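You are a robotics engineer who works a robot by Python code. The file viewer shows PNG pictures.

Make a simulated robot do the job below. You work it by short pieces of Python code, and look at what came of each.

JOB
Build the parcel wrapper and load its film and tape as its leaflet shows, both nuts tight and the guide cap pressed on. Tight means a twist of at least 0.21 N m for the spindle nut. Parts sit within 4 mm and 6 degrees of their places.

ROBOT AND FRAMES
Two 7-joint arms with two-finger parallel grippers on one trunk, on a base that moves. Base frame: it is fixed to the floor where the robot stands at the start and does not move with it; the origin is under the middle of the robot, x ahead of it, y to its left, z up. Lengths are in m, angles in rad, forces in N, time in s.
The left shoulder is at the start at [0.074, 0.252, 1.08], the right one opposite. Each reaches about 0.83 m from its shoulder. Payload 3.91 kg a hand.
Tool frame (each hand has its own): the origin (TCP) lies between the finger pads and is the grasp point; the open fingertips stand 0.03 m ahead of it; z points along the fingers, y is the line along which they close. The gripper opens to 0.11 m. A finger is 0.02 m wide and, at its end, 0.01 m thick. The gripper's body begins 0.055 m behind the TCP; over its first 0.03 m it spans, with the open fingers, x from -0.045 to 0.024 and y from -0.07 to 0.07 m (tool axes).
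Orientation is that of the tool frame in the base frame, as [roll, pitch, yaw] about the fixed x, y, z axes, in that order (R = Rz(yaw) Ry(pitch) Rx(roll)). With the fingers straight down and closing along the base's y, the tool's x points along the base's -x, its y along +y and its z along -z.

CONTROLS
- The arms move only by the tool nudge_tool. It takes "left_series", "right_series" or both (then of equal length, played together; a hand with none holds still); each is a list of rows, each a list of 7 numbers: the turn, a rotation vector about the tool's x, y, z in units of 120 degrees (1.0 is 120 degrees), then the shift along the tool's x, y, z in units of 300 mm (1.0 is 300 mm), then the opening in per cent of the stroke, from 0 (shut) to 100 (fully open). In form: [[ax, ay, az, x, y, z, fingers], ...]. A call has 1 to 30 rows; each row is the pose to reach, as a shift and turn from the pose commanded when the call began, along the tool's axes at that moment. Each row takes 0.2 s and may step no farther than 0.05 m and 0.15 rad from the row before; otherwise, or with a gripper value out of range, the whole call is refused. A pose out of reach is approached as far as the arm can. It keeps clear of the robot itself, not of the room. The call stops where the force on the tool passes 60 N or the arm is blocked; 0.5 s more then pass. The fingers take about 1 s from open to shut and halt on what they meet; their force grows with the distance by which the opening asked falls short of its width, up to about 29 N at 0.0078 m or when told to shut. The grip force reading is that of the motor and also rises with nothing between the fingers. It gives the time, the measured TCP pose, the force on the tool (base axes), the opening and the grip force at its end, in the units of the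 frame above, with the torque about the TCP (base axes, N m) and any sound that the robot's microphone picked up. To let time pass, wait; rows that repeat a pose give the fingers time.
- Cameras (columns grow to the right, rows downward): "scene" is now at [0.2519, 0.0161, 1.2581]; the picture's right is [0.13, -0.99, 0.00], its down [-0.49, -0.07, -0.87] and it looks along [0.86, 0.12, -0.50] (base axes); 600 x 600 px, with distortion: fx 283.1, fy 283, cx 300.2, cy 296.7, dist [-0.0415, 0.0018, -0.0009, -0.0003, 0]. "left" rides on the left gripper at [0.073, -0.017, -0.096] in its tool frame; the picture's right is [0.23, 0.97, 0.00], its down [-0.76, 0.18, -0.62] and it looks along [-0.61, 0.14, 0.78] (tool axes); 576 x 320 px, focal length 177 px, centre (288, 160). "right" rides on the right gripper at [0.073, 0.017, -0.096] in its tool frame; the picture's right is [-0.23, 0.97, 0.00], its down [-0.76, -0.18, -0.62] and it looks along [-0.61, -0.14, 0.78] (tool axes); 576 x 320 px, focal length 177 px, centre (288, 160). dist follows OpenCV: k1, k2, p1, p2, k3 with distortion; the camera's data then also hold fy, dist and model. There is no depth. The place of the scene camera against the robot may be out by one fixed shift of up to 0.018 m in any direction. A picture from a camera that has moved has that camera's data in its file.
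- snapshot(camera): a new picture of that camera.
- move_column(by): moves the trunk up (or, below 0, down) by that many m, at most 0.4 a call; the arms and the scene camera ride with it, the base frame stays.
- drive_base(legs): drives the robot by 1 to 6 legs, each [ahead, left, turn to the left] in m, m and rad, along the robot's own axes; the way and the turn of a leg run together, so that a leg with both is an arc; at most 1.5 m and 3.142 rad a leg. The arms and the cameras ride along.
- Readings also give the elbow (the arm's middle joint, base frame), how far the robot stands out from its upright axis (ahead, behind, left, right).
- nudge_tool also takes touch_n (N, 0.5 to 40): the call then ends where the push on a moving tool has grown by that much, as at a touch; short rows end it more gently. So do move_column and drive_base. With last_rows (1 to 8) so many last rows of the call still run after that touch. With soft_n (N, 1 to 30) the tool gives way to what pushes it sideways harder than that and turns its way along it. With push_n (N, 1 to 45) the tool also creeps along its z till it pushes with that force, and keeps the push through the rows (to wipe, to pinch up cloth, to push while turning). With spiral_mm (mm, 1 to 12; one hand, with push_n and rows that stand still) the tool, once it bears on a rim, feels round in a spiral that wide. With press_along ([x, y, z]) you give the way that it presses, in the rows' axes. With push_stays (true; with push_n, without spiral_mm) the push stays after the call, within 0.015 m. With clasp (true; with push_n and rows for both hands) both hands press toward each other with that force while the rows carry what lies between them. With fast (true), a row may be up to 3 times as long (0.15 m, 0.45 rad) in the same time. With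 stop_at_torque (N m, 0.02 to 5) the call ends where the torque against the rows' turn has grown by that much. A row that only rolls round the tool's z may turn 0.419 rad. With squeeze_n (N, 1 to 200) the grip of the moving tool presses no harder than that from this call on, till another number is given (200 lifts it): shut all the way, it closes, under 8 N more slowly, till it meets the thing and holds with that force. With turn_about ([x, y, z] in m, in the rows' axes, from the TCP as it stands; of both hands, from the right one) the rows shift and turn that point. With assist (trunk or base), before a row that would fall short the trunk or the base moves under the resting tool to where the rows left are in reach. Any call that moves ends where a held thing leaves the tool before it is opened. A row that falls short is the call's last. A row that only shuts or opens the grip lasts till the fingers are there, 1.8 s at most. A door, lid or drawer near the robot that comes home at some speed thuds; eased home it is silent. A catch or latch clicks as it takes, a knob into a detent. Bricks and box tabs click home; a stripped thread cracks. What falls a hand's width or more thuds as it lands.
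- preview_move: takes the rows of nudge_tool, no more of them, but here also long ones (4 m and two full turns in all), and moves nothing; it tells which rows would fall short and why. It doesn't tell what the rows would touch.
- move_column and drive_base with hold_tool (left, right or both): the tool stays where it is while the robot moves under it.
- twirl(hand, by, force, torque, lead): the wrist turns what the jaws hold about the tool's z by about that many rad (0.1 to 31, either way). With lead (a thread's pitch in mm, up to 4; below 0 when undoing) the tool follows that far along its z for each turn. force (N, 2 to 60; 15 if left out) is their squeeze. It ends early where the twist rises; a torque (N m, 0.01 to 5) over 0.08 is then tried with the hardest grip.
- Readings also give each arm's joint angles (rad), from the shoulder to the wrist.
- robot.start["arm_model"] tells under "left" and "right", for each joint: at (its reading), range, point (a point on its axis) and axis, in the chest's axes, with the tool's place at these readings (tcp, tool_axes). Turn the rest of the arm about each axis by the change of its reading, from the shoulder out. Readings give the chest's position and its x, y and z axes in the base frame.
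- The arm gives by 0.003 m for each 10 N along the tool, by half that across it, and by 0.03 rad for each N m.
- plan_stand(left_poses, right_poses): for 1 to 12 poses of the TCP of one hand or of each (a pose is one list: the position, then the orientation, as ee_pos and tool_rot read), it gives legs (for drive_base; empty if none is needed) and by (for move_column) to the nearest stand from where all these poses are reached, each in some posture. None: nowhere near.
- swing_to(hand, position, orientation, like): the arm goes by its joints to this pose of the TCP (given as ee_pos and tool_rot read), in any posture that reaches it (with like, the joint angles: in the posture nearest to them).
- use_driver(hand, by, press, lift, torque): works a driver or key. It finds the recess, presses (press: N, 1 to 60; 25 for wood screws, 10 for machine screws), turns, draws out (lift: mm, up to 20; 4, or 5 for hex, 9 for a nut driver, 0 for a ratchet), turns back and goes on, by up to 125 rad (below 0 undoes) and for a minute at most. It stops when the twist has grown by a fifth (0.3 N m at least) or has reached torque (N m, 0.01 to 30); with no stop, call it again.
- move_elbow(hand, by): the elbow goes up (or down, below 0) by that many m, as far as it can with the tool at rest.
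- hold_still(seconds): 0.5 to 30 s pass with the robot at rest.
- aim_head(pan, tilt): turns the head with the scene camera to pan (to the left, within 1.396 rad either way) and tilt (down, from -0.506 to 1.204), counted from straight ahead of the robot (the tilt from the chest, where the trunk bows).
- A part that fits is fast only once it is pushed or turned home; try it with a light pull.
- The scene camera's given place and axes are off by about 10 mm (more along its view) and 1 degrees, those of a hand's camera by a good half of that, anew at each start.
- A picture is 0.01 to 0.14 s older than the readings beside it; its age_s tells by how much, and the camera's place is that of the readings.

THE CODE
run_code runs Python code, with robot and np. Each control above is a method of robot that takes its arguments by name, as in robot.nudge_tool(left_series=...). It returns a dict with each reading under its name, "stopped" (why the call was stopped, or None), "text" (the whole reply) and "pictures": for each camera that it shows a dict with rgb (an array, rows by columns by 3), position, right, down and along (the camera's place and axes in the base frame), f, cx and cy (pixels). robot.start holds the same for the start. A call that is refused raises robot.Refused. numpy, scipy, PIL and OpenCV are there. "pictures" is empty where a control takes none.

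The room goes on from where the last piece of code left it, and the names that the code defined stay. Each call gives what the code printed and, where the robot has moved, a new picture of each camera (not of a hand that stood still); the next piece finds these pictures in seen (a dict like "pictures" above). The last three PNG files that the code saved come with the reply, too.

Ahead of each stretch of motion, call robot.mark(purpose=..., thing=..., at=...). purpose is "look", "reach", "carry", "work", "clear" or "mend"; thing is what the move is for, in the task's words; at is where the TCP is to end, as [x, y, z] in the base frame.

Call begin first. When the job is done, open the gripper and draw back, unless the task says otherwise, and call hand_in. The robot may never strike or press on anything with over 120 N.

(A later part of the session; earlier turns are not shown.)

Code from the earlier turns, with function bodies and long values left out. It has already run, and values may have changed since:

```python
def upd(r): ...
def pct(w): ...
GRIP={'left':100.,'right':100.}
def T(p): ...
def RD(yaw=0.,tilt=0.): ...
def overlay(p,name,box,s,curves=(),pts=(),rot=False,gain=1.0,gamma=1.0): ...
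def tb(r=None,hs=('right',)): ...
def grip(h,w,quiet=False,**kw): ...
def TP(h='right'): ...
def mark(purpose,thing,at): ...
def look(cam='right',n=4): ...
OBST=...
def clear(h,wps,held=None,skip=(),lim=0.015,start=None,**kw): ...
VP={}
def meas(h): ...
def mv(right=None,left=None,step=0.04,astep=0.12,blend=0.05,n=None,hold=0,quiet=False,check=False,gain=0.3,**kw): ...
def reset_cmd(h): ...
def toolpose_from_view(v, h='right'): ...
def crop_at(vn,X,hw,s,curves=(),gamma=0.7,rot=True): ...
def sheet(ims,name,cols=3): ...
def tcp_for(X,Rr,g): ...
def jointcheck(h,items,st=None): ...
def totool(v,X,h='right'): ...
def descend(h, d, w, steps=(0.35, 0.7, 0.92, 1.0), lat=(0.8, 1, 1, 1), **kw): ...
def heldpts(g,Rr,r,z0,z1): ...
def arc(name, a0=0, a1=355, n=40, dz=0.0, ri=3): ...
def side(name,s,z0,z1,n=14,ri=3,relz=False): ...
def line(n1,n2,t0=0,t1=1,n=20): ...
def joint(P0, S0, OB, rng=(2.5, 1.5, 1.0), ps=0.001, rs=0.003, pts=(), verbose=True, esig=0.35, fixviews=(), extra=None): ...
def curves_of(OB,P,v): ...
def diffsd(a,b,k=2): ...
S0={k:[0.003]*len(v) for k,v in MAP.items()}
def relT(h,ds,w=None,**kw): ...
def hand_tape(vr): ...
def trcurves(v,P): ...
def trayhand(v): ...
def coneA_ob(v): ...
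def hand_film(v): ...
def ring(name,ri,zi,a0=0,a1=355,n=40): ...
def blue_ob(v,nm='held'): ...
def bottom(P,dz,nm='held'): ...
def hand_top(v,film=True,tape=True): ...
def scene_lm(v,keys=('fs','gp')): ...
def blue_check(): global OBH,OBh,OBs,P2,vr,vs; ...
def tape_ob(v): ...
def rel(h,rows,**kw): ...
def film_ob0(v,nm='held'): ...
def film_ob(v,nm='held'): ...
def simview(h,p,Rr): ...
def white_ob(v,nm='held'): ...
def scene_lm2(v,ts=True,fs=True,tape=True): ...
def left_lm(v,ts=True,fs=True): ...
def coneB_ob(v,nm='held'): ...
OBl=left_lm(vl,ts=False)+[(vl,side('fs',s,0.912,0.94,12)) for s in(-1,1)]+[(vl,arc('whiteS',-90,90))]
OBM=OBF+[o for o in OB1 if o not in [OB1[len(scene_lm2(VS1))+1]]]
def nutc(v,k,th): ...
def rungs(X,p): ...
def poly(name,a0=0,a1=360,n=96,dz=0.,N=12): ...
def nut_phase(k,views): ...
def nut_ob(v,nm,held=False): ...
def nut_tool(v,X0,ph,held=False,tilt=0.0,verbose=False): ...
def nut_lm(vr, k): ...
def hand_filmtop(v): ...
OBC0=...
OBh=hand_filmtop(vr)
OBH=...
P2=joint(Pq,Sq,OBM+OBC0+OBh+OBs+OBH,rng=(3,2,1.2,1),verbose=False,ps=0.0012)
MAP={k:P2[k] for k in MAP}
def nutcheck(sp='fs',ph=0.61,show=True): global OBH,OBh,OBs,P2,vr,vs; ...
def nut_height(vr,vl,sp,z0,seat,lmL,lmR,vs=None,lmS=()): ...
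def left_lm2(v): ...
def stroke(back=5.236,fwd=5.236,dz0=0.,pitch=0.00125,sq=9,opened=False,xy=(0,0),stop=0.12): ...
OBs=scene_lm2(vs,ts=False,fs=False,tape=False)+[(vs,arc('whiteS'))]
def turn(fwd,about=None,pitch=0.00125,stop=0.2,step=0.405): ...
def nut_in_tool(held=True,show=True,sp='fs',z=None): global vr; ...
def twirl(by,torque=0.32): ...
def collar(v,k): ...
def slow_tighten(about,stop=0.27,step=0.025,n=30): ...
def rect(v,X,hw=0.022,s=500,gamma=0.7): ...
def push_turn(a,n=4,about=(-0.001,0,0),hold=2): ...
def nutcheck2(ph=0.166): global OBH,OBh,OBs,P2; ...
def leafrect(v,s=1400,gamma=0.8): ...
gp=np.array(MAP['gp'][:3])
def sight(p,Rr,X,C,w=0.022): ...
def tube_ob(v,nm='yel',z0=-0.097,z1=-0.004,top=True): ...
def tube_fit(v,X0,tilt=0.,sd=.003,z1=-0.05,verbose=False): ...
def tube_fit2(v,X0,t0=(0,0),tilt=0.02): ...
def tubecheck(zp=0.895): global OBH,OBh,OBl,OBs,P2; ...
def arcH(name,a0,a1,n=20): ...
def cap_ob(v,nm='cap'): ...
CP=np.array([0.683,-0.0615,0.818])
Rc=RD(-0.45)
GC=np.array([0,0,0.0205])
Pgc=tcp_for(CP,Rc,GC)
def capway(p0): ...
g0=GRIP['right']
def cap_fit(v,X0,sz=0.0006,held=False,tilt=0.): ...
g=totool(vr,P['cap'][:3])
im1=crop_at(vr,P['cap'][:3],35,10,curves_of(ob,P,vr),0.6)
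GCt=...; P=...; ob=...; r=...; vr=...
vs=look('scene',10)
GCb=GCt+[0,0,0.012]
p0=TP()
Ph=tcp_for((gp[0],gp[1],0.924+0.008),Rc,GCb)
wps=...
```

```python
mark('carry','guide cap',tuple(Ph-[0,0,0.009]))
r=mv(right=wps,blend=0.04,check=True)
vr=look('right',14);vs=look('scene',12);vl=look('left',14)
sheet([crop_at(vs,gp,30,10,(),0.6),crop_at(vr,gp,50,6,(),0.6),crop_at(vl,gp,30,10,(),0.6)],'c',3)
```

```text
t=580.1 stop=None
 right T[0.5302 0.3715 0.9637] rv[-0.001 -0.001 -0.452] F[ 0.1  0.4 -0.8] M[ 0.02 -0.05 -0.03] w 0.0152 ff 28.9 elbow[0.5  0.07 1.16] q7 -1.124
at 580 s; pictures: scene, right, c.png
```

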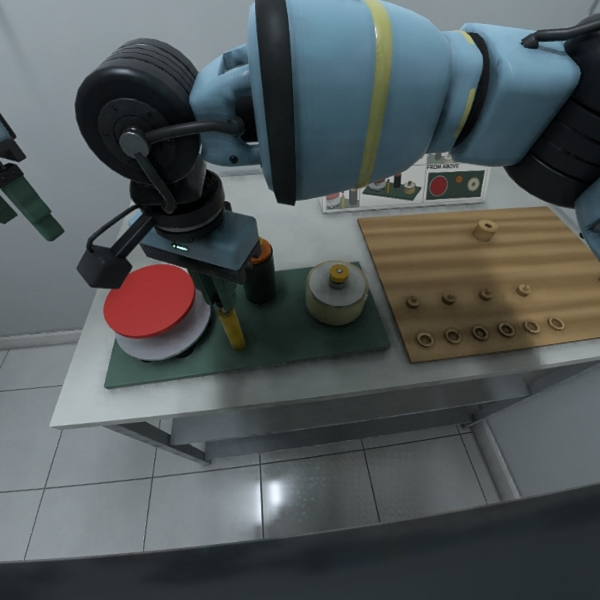

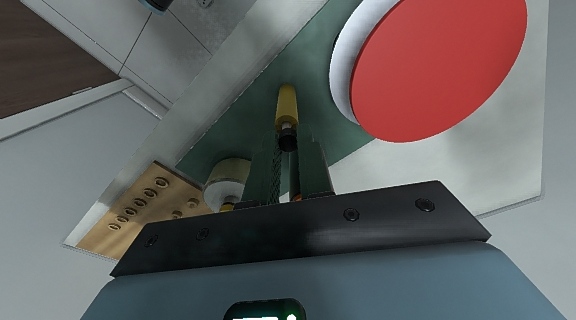

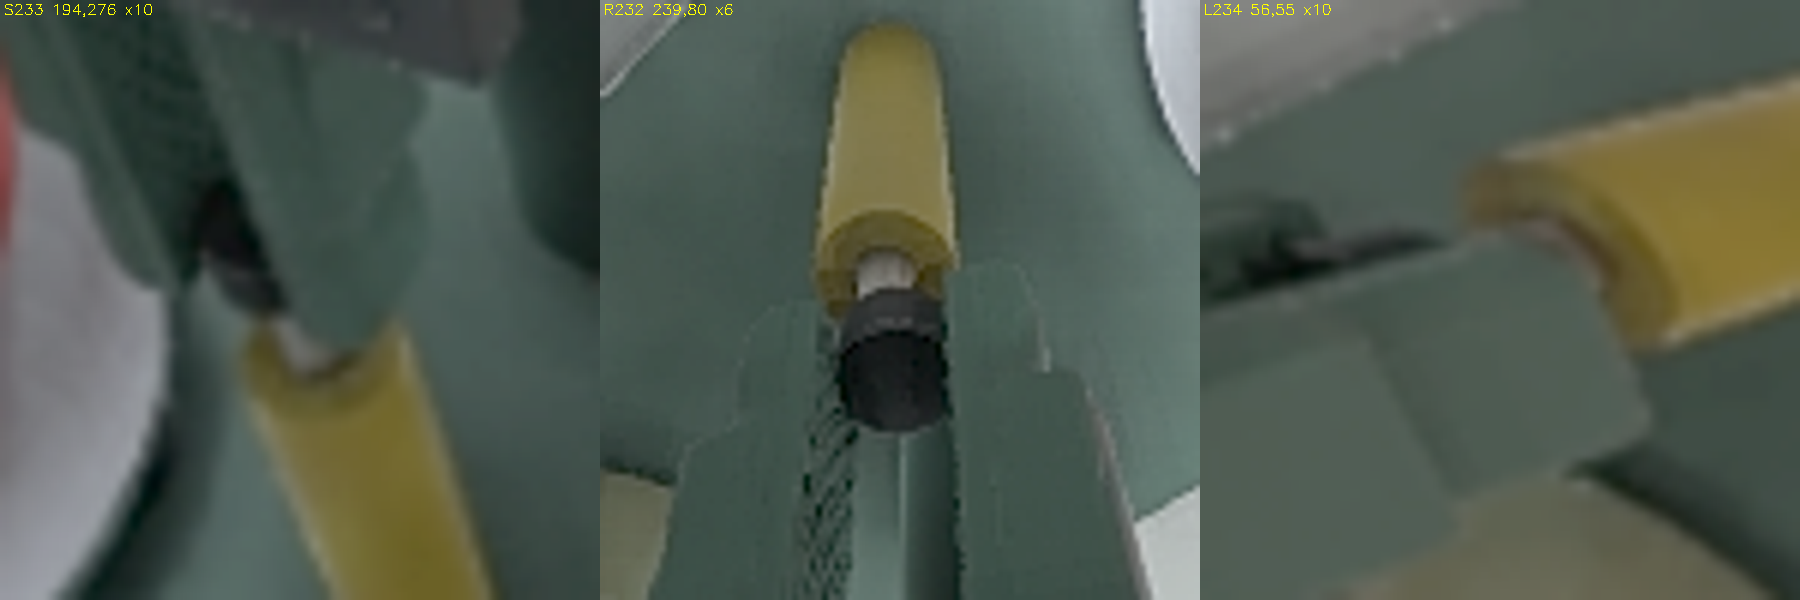

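```python
MAP['yelS']=np.array([0.5301,0.3709,0.9122,0.0111,0.005]);S0['yelS']=[.0004,.0004,.0004,.0001,0]
def capcheck(name='b',pin=True):
    global P2,OBh,OBs,OBl,OBH
    pt,Rt=toolpose_from_view(vr);Xh=pt+Rt.apply(GCt)
    OBh=[(vr,side('yelS',s,0.82,0.905)) for s in(-1,1)]+[(vr,arc('yelS',-70,70,dz=-0.1,n=16)),(vr,arc('yelS',-70,70,n=20)),(vr,arc('red',-150,110)),(vr,line('FL','FR',0.35,0.95))]+([(vr,side('gp',s,0.9125,0.917,6)) for s in(-1,1)] if pin else [])
    OBs=[(vs,side('yelS',s,0.82,0.905)) for s in(-1,1)]+[(vs,arc('yelS',-70,70,dz=-0.1,n=16)),(vs,arc('red',150,270)),(vs,line('BR','FR',0.4,0.97)),(vs,line('FL','BL',0.03,0.35)),(vs,arc('whiteS',-130,130))]
    OBl=[(vl,side('yelS',s,0.83,0.905)) for s in(-1,1)]+[(vl,arc('red',-100,120)),(vl,line('FL','BL',0.03,0.97)),(vl,arc('tapeS',-60,20))]
    OBH=[(vr,arc('held',130,230,20)),(vr,arcH('held',-55,55)),(vs,arcH('held',-70,10,10))]
    Pq=dict(MAP,held=np.array(list(Xh)+[0.0079,0.0119]));Sq=dict(S0,held=[.002,.002,.001,0,0])
    P2=joint(Pq,Sq,OBM+OBC0+OBh+OBs+OBl+OBH,rng=(3,2,1.2,1),verbose=False,ps=0.0012);Xb=P2['held'][:3]-[0,0,0.012]
    pt,Rt=toolpose_from_view(vr);Xb2=pt+Rt.apply(GCb)
    print([ (VP[v['name']]*1000).round(1) for v in(vr,vs,vl)],'\npin-held',(P2['gp'][:3]-Xb).round(4),diffsd('gp','held'),'by grip offset',(P2['gp'][:3]-Xb2).round(4),'roller',P2['yelS'][:3].round(4),'pin',P2['gp'][:3].round(4),'cap in tool',totool(vr,P2['held'][:3]),GCt,'axis',Rt.apply([0,0,1]).round(4),'meas',T(meas('right')[0]),TP())
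    sheet([crop_at(vs,gp-[0,0,0.01],30,10,curves_of(OBs+OBH,P2,vs),0.6),crop_at(vr,gp,50,6,curves_of(OBh+OBH,P2,vr),0.6),crop_at(vl,gp-[0,0,0.01],30,10,curves_of(OBl+OBH,P2,vl),0.6)],name,3)
capcheck()
```

```text
[array([ 0.8,  2.2, -0.6,  3. ,  3.7, -0.2]), array([-0.3, -0.5, -0.4,  0.1, -1.4,  1.6]), array([ 1.5,  0.1, -0.2, -2.4, -0.5,  3.1])] 
pin-held [-0.0014 -0.0012 -0.0066] [0.33 0.27] by grip offset [-0.0012 -0.0013 -0.0069] roller [0.5303 0.3707 0.9126] pin [0.53   0.3709 0.923 ] cap in tool [-0.0011  0.      0.021 ] [-0.0009 -0.      0.0207] axis [ 0.0001 -0.0005 -1.    ] meas [0.5316 0.3711 0.9617] [0.5302 0.3715 0.9637]
at 580 s; pictures: b.png
```

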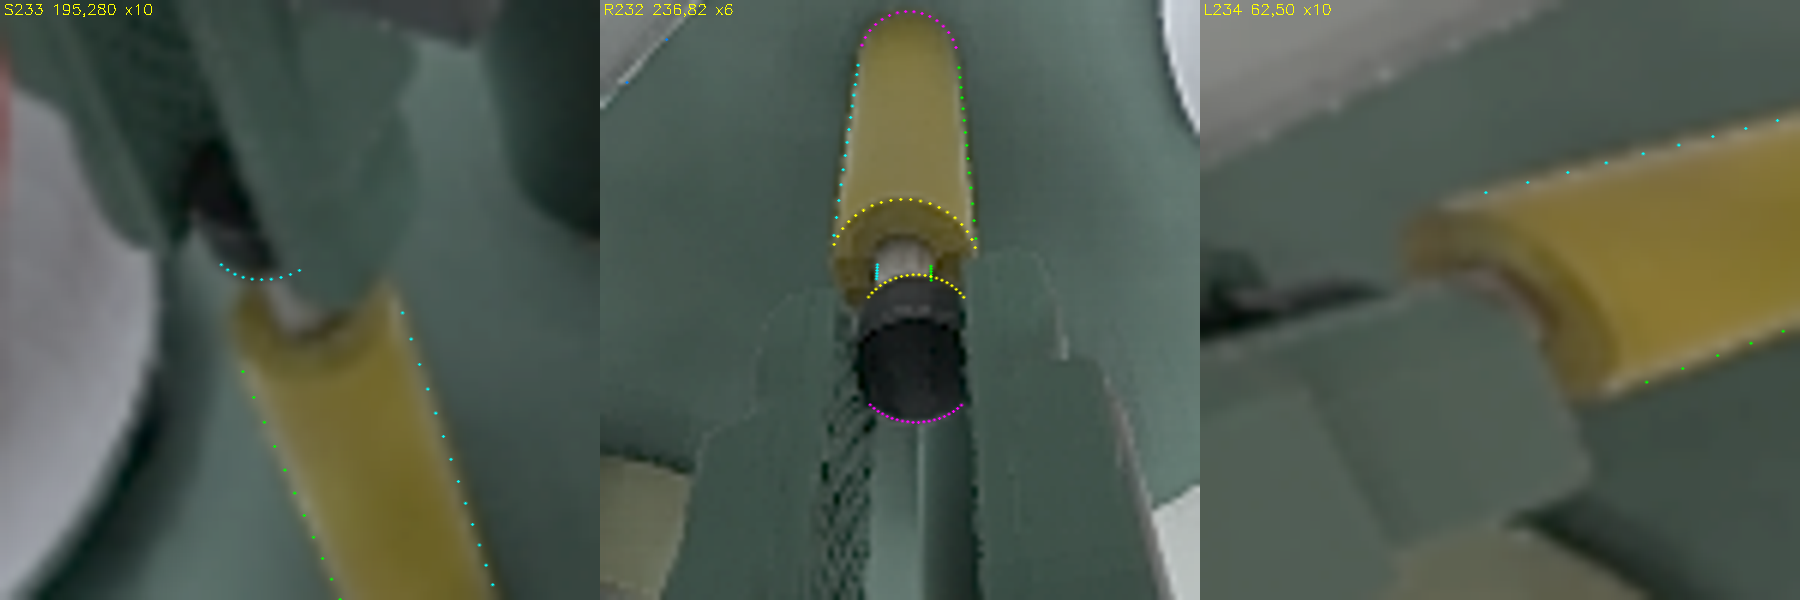

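```python
r=relT('right',[(-0.0001,-0.0012,-0.002),(-0.0001,-0.0015,-0.004)],touch_n=3)
vr=look('right',14);vs=look('scene',12);vl=look('left',14)
capcheck('c')
```

```text
t=580.8 stop=None
 right T[0.5301 0.3699 0.9595] rv[-0.001 -0.002 -0.452] F[ 0.4 -0.9  0. ] M[-0.02  0.02 -0.01] w 0.0152 ff 28.9 elbow[0.5  0.06 1.16] q7 -1.121
[array([ 0.1,  0.8,  0.3,  0.1,  2.7, -1. ]), array([-0.5, -0.5, -0.2, -0.1, -1.3,  1.8]), array([ 1.5, -1.4, -1.7,  2.3,  0.1,  3.7])] 
pin-held [-0.0002 -0.0004 -0.0032] [0.34 0.3 ] by grip offset [-0.0001 -0.0005 -0.0036] roller [0.5303 0.3708 0.9125] pin [0.5301 0.371  0.923 ] cap in tool [-0.0011 -0.0002  0.0211] [-0.0009 -0.      0.0207] axis [ 0.0001 -0.0022 -1.    ] meas [0.5297 0.3696 0.959 ] [0.5301 0.3699 0.9595]
at 581 s; pictures: scene, right, c.png
```

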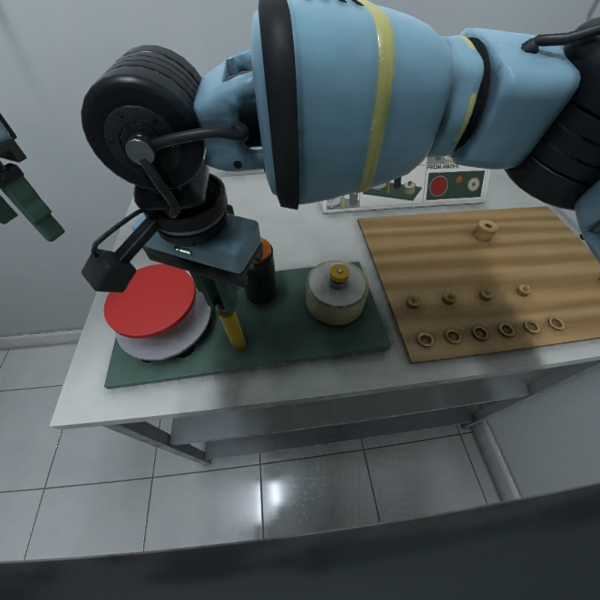

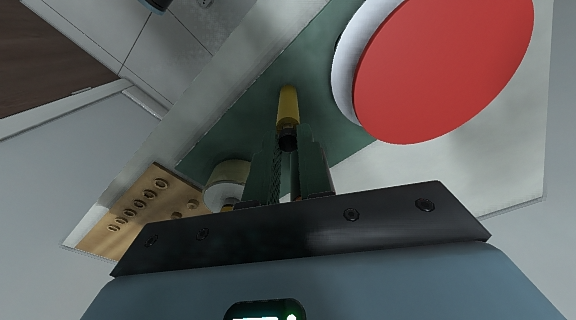

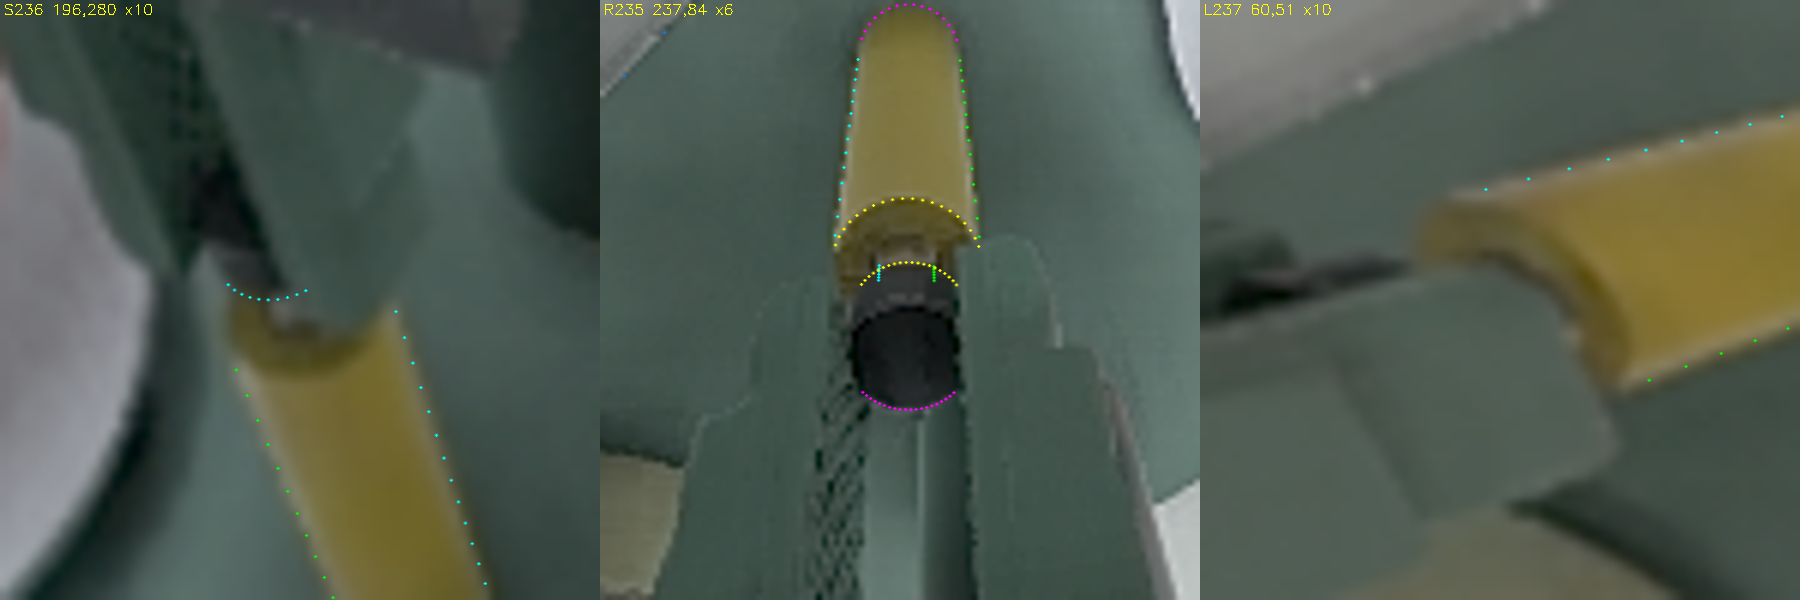

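```python
zc0=meas('right')[0][2]
r=relT('right',[(-0.0003,-0.0005,-0.0015*k) for k in range(1,10)],touch_n=5)
print('sank',zc0-meas('right')[0][2],T(meas('right')[0]))
vr=look('right',14);vs=look('scene',12);vl=look('left',14)
capcheck('b',pin=False)
```

```text
t=583.5 stop=stopped in row 9 (right hand): the force on the tool changed by as much as was asked; the commanded pose now lies on the row's line, as far along as the tool got
 right T[0.5295 0.3701 0.9491] rv[ 0.001 -0.003 -0.455] F[0.  0.9 1.5] M[ 0.    0.01 -0.02] w 0.0152 ff 28.7 elbow[0.5  0.06 1.15] q7 -1.117
sank 0.009899999999999909 [0.5295 0.3701 0.9491]
[array([ 0.1,  0.9, -0.2,  1.4,  2.8, -0.2]), array([ 0.2, -0.3,  0.2, -0.2,  0.3,  1.4]), array([ 1.4, -0.6, -0.7,  0. , -0.6,  2.5])] 
pin-held [0.0002 0.0009 0.0081] [0.36 0.33] by grip offset [0.0001 0.0008 0.0078] roller [0.5302 0.3708 0.9125] pin [0.5301 0.371  0.923 ] cap in tool [-0.0009 -0.0001  0.021 ] [-0.0009 -0.      0.0207] axis [ 0.0022  0.0013 -1.    ] meas [0.5295 0.3701 0.9491] [0.5295 0.3701 0.9491]
at 583 s; pictures: scene, right, b.png
```

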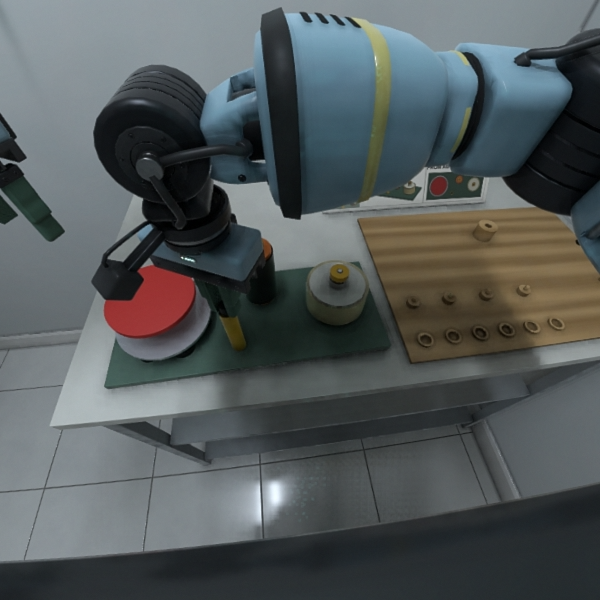

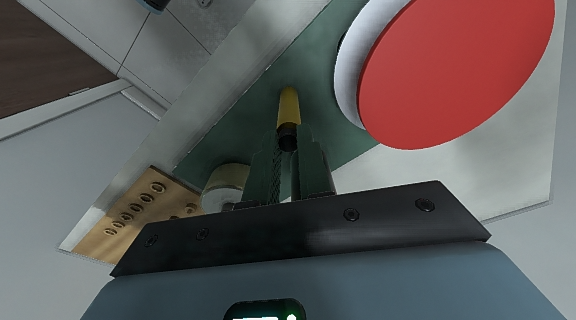

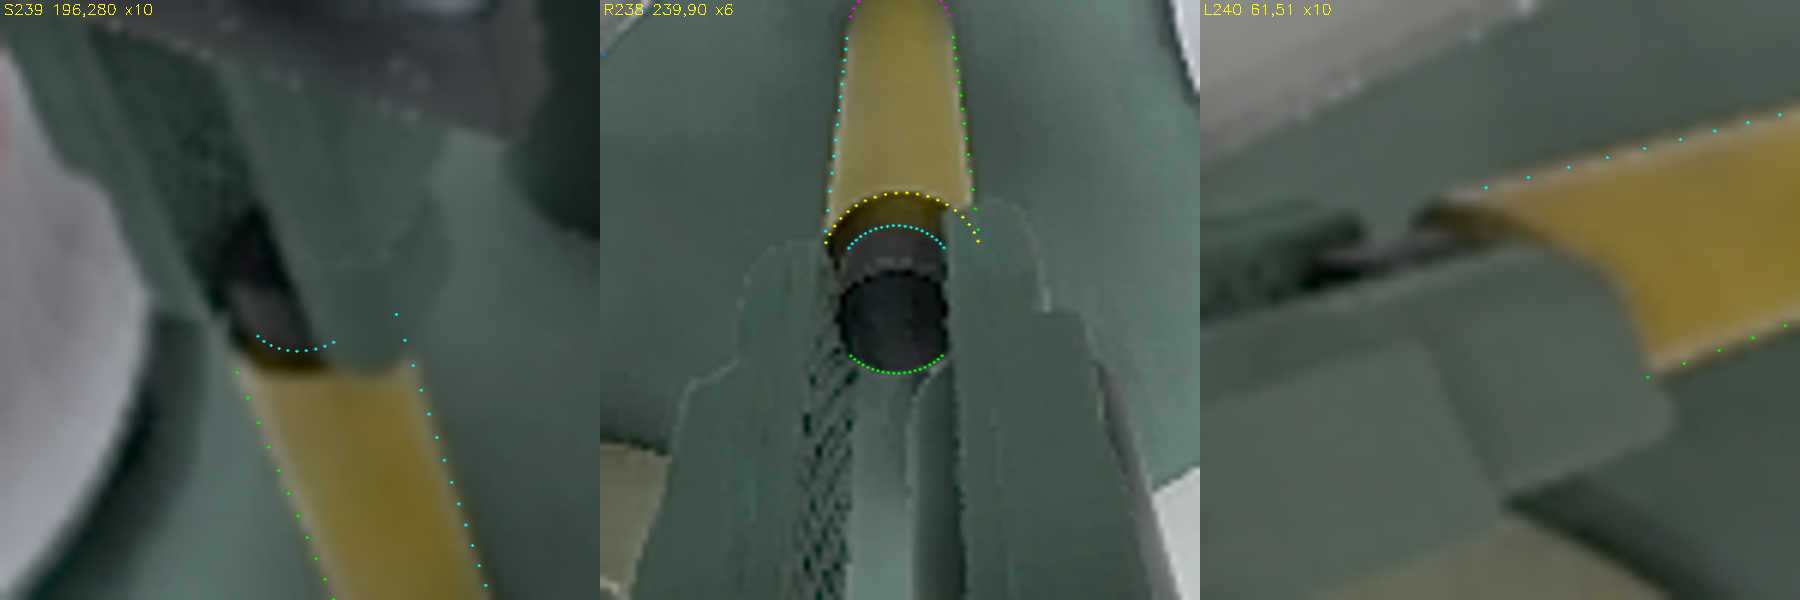

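```python
mark('work','guide cap',(0.5295,0.3701,0.947))
z1=meas('right')[0][2]
r=upd(robot.nudge_tool(right_series=[[0,0,0,0,0,0,0]]*8,push_n=20));reset_cmd('right');tb(r)
print('sank',z1-meas('right')[0][2],[l for l in r['text'].split('\n') if 'sound' in l or 'heard' in l or 'click' in l])
vr=look('right',14);vs=look('scene',12);vl=look('left',14)
capcheck('c',pin=False)
```

```text
t=585.2 stop=None
 right T[0.5296 0.3695 0.9469] rv[ 0.007 -0.009 -0.457] F[ 2.9  0.6 19.3] M[ 0.05  0.03 -0.02] w 0.0152 ff 29.0 elbow[0.5  0.06 1.15] q7 -1.115
 * left_mean force: [0.05, -0.17, -0.14]
 * right_mean force: [1.63, 1.98, 16.57]
 * heard: snap
sank 0.0022000000000000908 ['heard: snap']
[array([-0.3,  0.8,  0.5,  1.6,  0.7, -1.1]), array([ 0.4, -0.2,  0. , -0.4,  0.2,  1.1]), array([ 0.4,  1. ,  0.2, -1.5,  0.6,  2.6])] 
pin-held [-0.0002  0.0005  0.0095] [0.4  0.37] by grip offset [-0.0001  0.0003  0.009 ] roller [0.5303 0.3708 0.9124] pin [0.5301 0.3709 0.923 ] cap in tool [-0.0012 -0.0001  0.0212] [-0.0009 -0.      0.0207] axis [ 0.0082  0.0045 -1.    ] meas [0.5296 0.3695 0.9469] [0.5296 0.3695 0.9469]
at 585 s; pictures: scene, c.png
```

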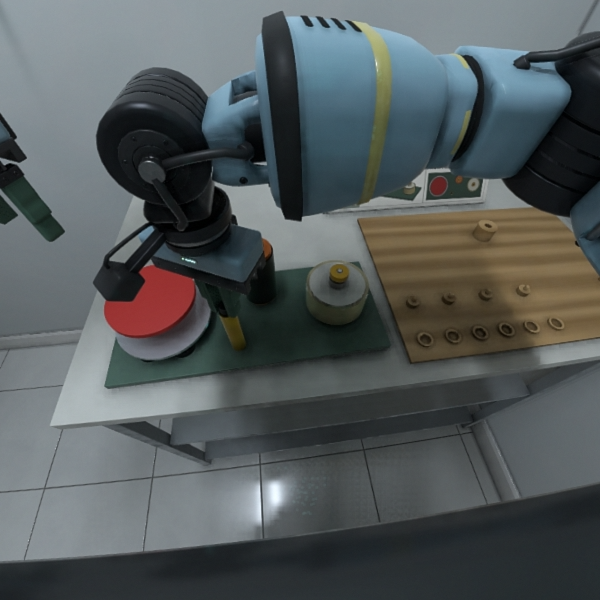

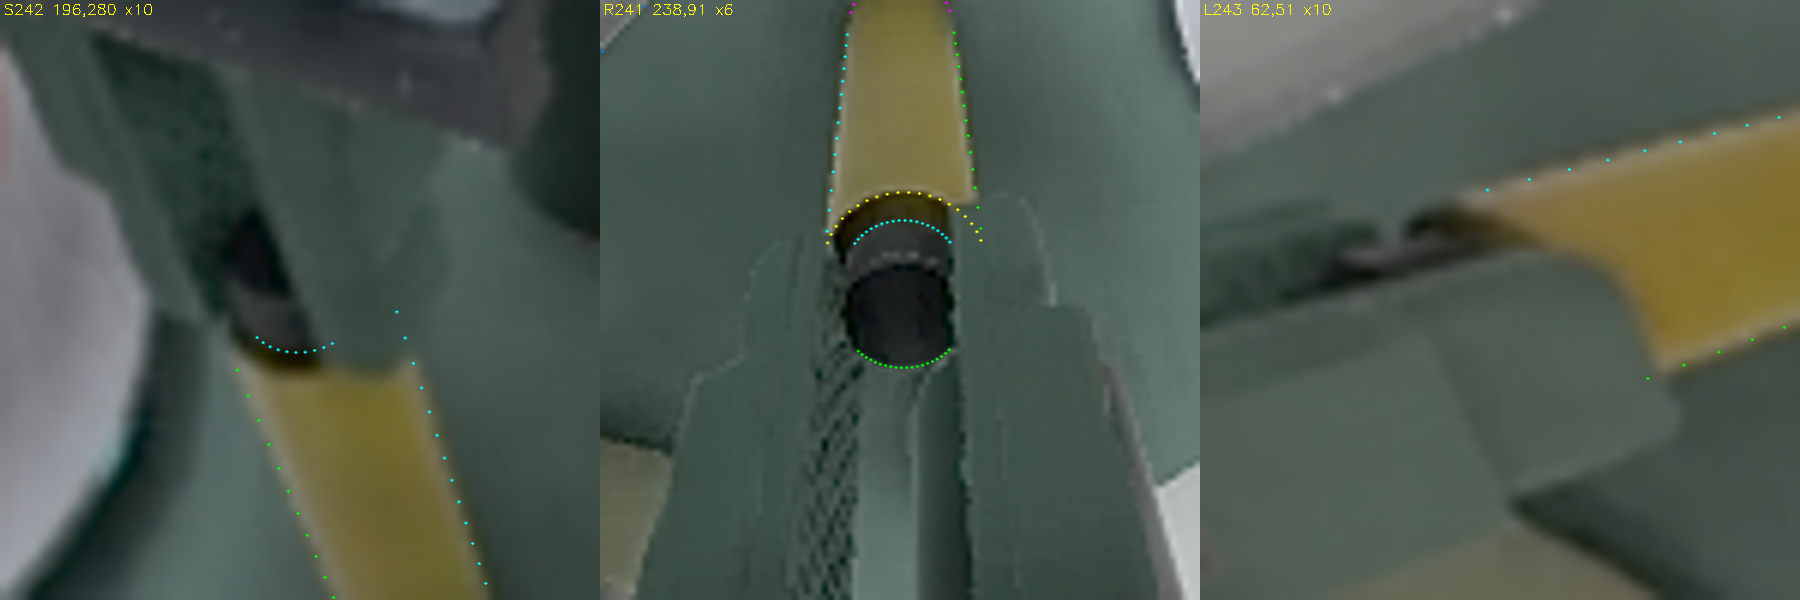

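```python
r=upd(robot.hold_still(seconds=0.5));Fz=r['right_mean force'][2];print(r['right_mean force'],T(meas('right')[0]))
z2=meas('right')[0][2]
up=max(Fz,0)*0.0003
rows=[[0,0,0,0,0,-up*k/2/0.3,0] for k in(1,2)];rows+=[rows[-1]]*2
r=upd(robot.nudge_tool(right_series=rows));reset_cmd('right');print('eased',r['right_mean force'],'rose',meas('right')[0][2]-z2,[l for l in r['text'].split('\n') if 'heard' in l])
F1=r['right_mean force'][2];up2=(F1+2.5)*0.0003
if up2>0.0002:
    rows=[[0,0,0,0,0,-up2/0.3,0]]*4
    r=upd(robot.nudge_tool(right_series=rows));reset_cmd('right');print('pull',up2,r['right_mean force'],r['right_ft_force'],'rose',meas('right')[0][2]-z2,[l for l in r['text'].split('\n') if 'heard' in l])
vr=look('right',14);vs=look('scene',12);vl=look('left',14)
capcheck('b',pin=False)
```

```text
[2.02, 2.0, 18.72] [0.5296 0.3695 0.9468]
eased [1.64, 2.04, 9.24] rose 0.0 []
pull 0.003522 [0.15, 2.52, 1.57] [-0.4, 2.3, 3.2] rose 0.0 []
[array([-0.3,  1.5,  0.1,  0.9,  1. ,  0.4]), array([ 0.2, -0.4,  0.1,  0. , -0.4,  1.6]), array([ 1.2, -1.3, -2.9,  4. ,  1.5,  1.4])] 
pin-held [-0.0006  0.0005  0.0094] [0.36 0.33] by grip offset [-0.0003  0.0002  0.0089] roller [0.5304 0.3708 0.9123] pin [0.53   0.3709 0.923 ] cap in tool [-0.0013 -0.0001  0.0212] [-0.0009 -0.      0.0207] axis [ 0.0032  0.0023 -1.    ] meas [0.5297 0.3696 0.9468] [0.5297 0.3696 0.9468]
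at 588 s; pictures: scene, b.png
```

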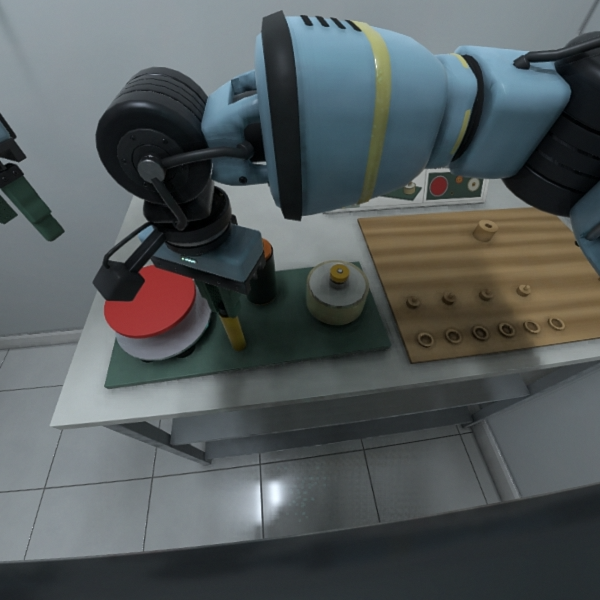

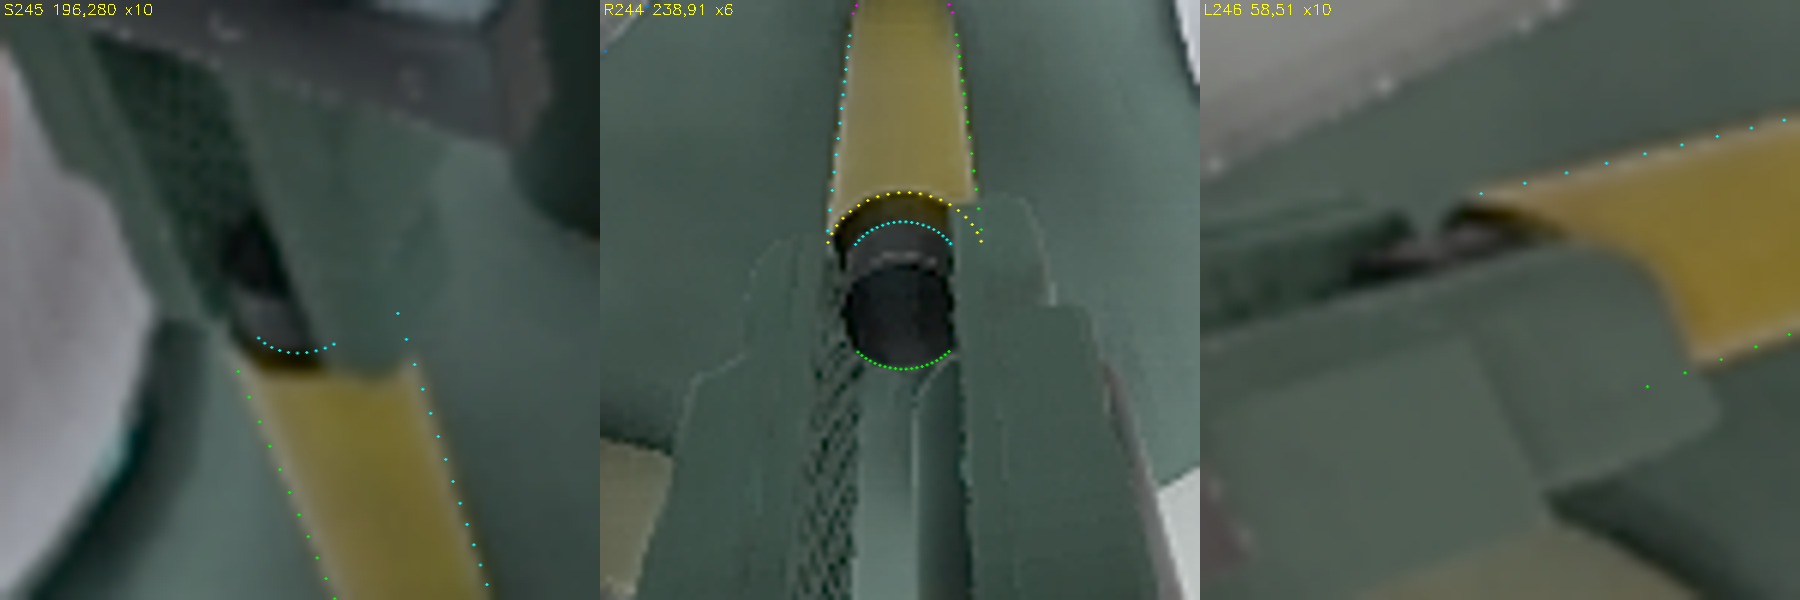

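```python
rows=[[0,0,0,0,0,-0.0022/0.3,0]]*4
r=upd(robot.nudge_tool(right_series=rows));reset_cmd('right');print('pull',r['right_mean force'],r['right_ft_force'],'rose',meas('right')[0][2]-z2,[l for l in r['text'].split('\n') if 'heard' in l])
vr=look('right',14);vs=look('scene',12);vl=look('left',14)
capcheck('c',pin=False)
```

```text
pull [-0.02, 2.85, -2.27] [0.7, 2.7, -2.1] rose 0.0 []
[array([-0.3,  1.5,  0. ,  1. ,  1. ,  0.3]), array([ 0.1, -0.5, -0. ,  0.1, -0.4,  1.5]), array([ 1. , -1.3, -2.8,  3.9,  1.4,  2.2])] 
pin-held [-0.0004  0.0003  0.0091] [0.36 0.33] by grip offset [-0.0003  0.0002  0.009 ] roller [0.5304 0.3708 0.9124] pin [0.53   0.3709 0.923 ] cap in tool [-0.0011 -0.0001  0.0208] [-0.0009 -0.      0.0207] axis [ 0.0023  0.0019 -1.    ] meas [0.5297 0.3696 0.9468] [0.5297 0.3696 0.9468]
at 588 s; pictures: scene, c.png
```

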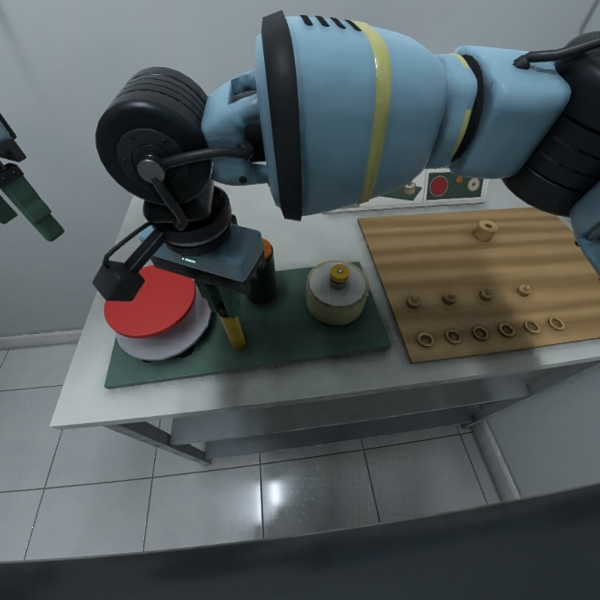

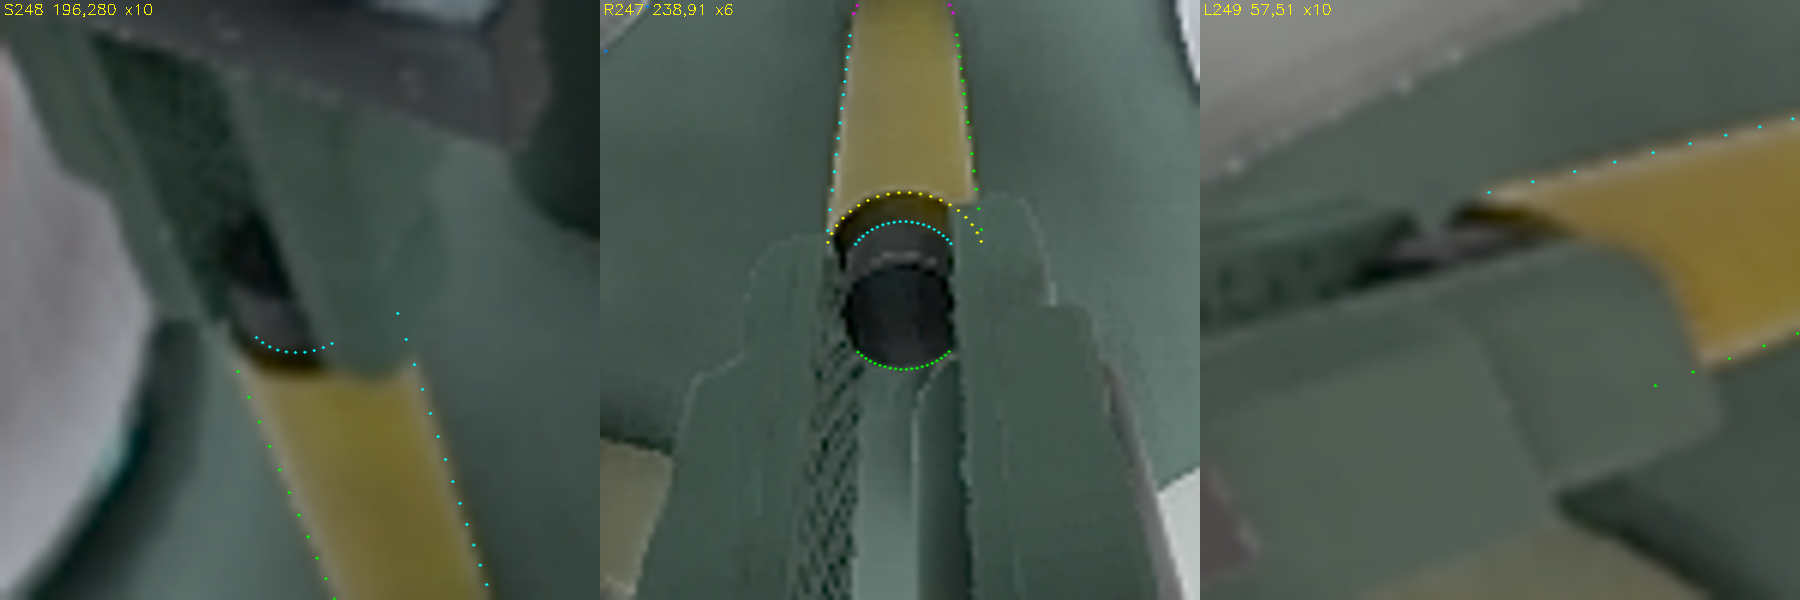

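```python
OBST['capS']=(0.5301,0.3709,0.008,0.9,0.926)
Pe=(0.53,0.03,1.04);mark('clear','guide cap',Pe)
r=grip('right',0.04);reset_cmd('right');p0=TP()
wps=[((p0[0],p0[1],1.02),None,0.05),(Pe,RD(-0.2),0.1)]
clear('right',wps,lim=0.02,blend=0.04)
r=mv(right=wps,blend=0.04,check=True)
vr=look('right',14);vs=look('scene',14);vl=look('left',14)
overlay(vs,'a',(90,215,410,400),5,(),gamma=0.7)
overlay(vl,'b',(0,0,320,200),5,(),gamma=0.7)
overlay(vr,'c',(280,0,576,200),5,(),gamma=0.7)
```

```text
t=589.2 stop=None
 right T[0.5297 0.3696 0.9468] rv[ 0.001 -0.002 -0.456] F[-0.2 -0.5  0.5] M[0.02 0.02 0.  ] w 0.0401 ff 0.1 elbow[0.5  0.06 1.14] q7 -1.117
 * left_mean force: [-0.08, 0.01, 0.05]
 * right_mean force: [-0.16, 1.09, -0.6]
clearance {'guide': (0.0138, 'tip1', array([0.53 , 0.368, 0.955])), 'yellowS': (0.0147, 'tip1', array([0.53 , 0.368, 0.955])), 'capS': (0.0096, 'tip1', array([0.53 , 0.368, 0.955]))}
t=592.2 stop=None
 right T[0.53   0.0303 1.0412] rv[-0.002 -0.001 -0.2  ] F[ 0.3 -0.6  0.4] M[-0.    0.02  0.03] w 0.0997 ff 0.1 elbow[ 0.35 -0.21  1.15] q7 -1.916
at 592 s; pictures: scene, right, a.png, b.png, c.png
```

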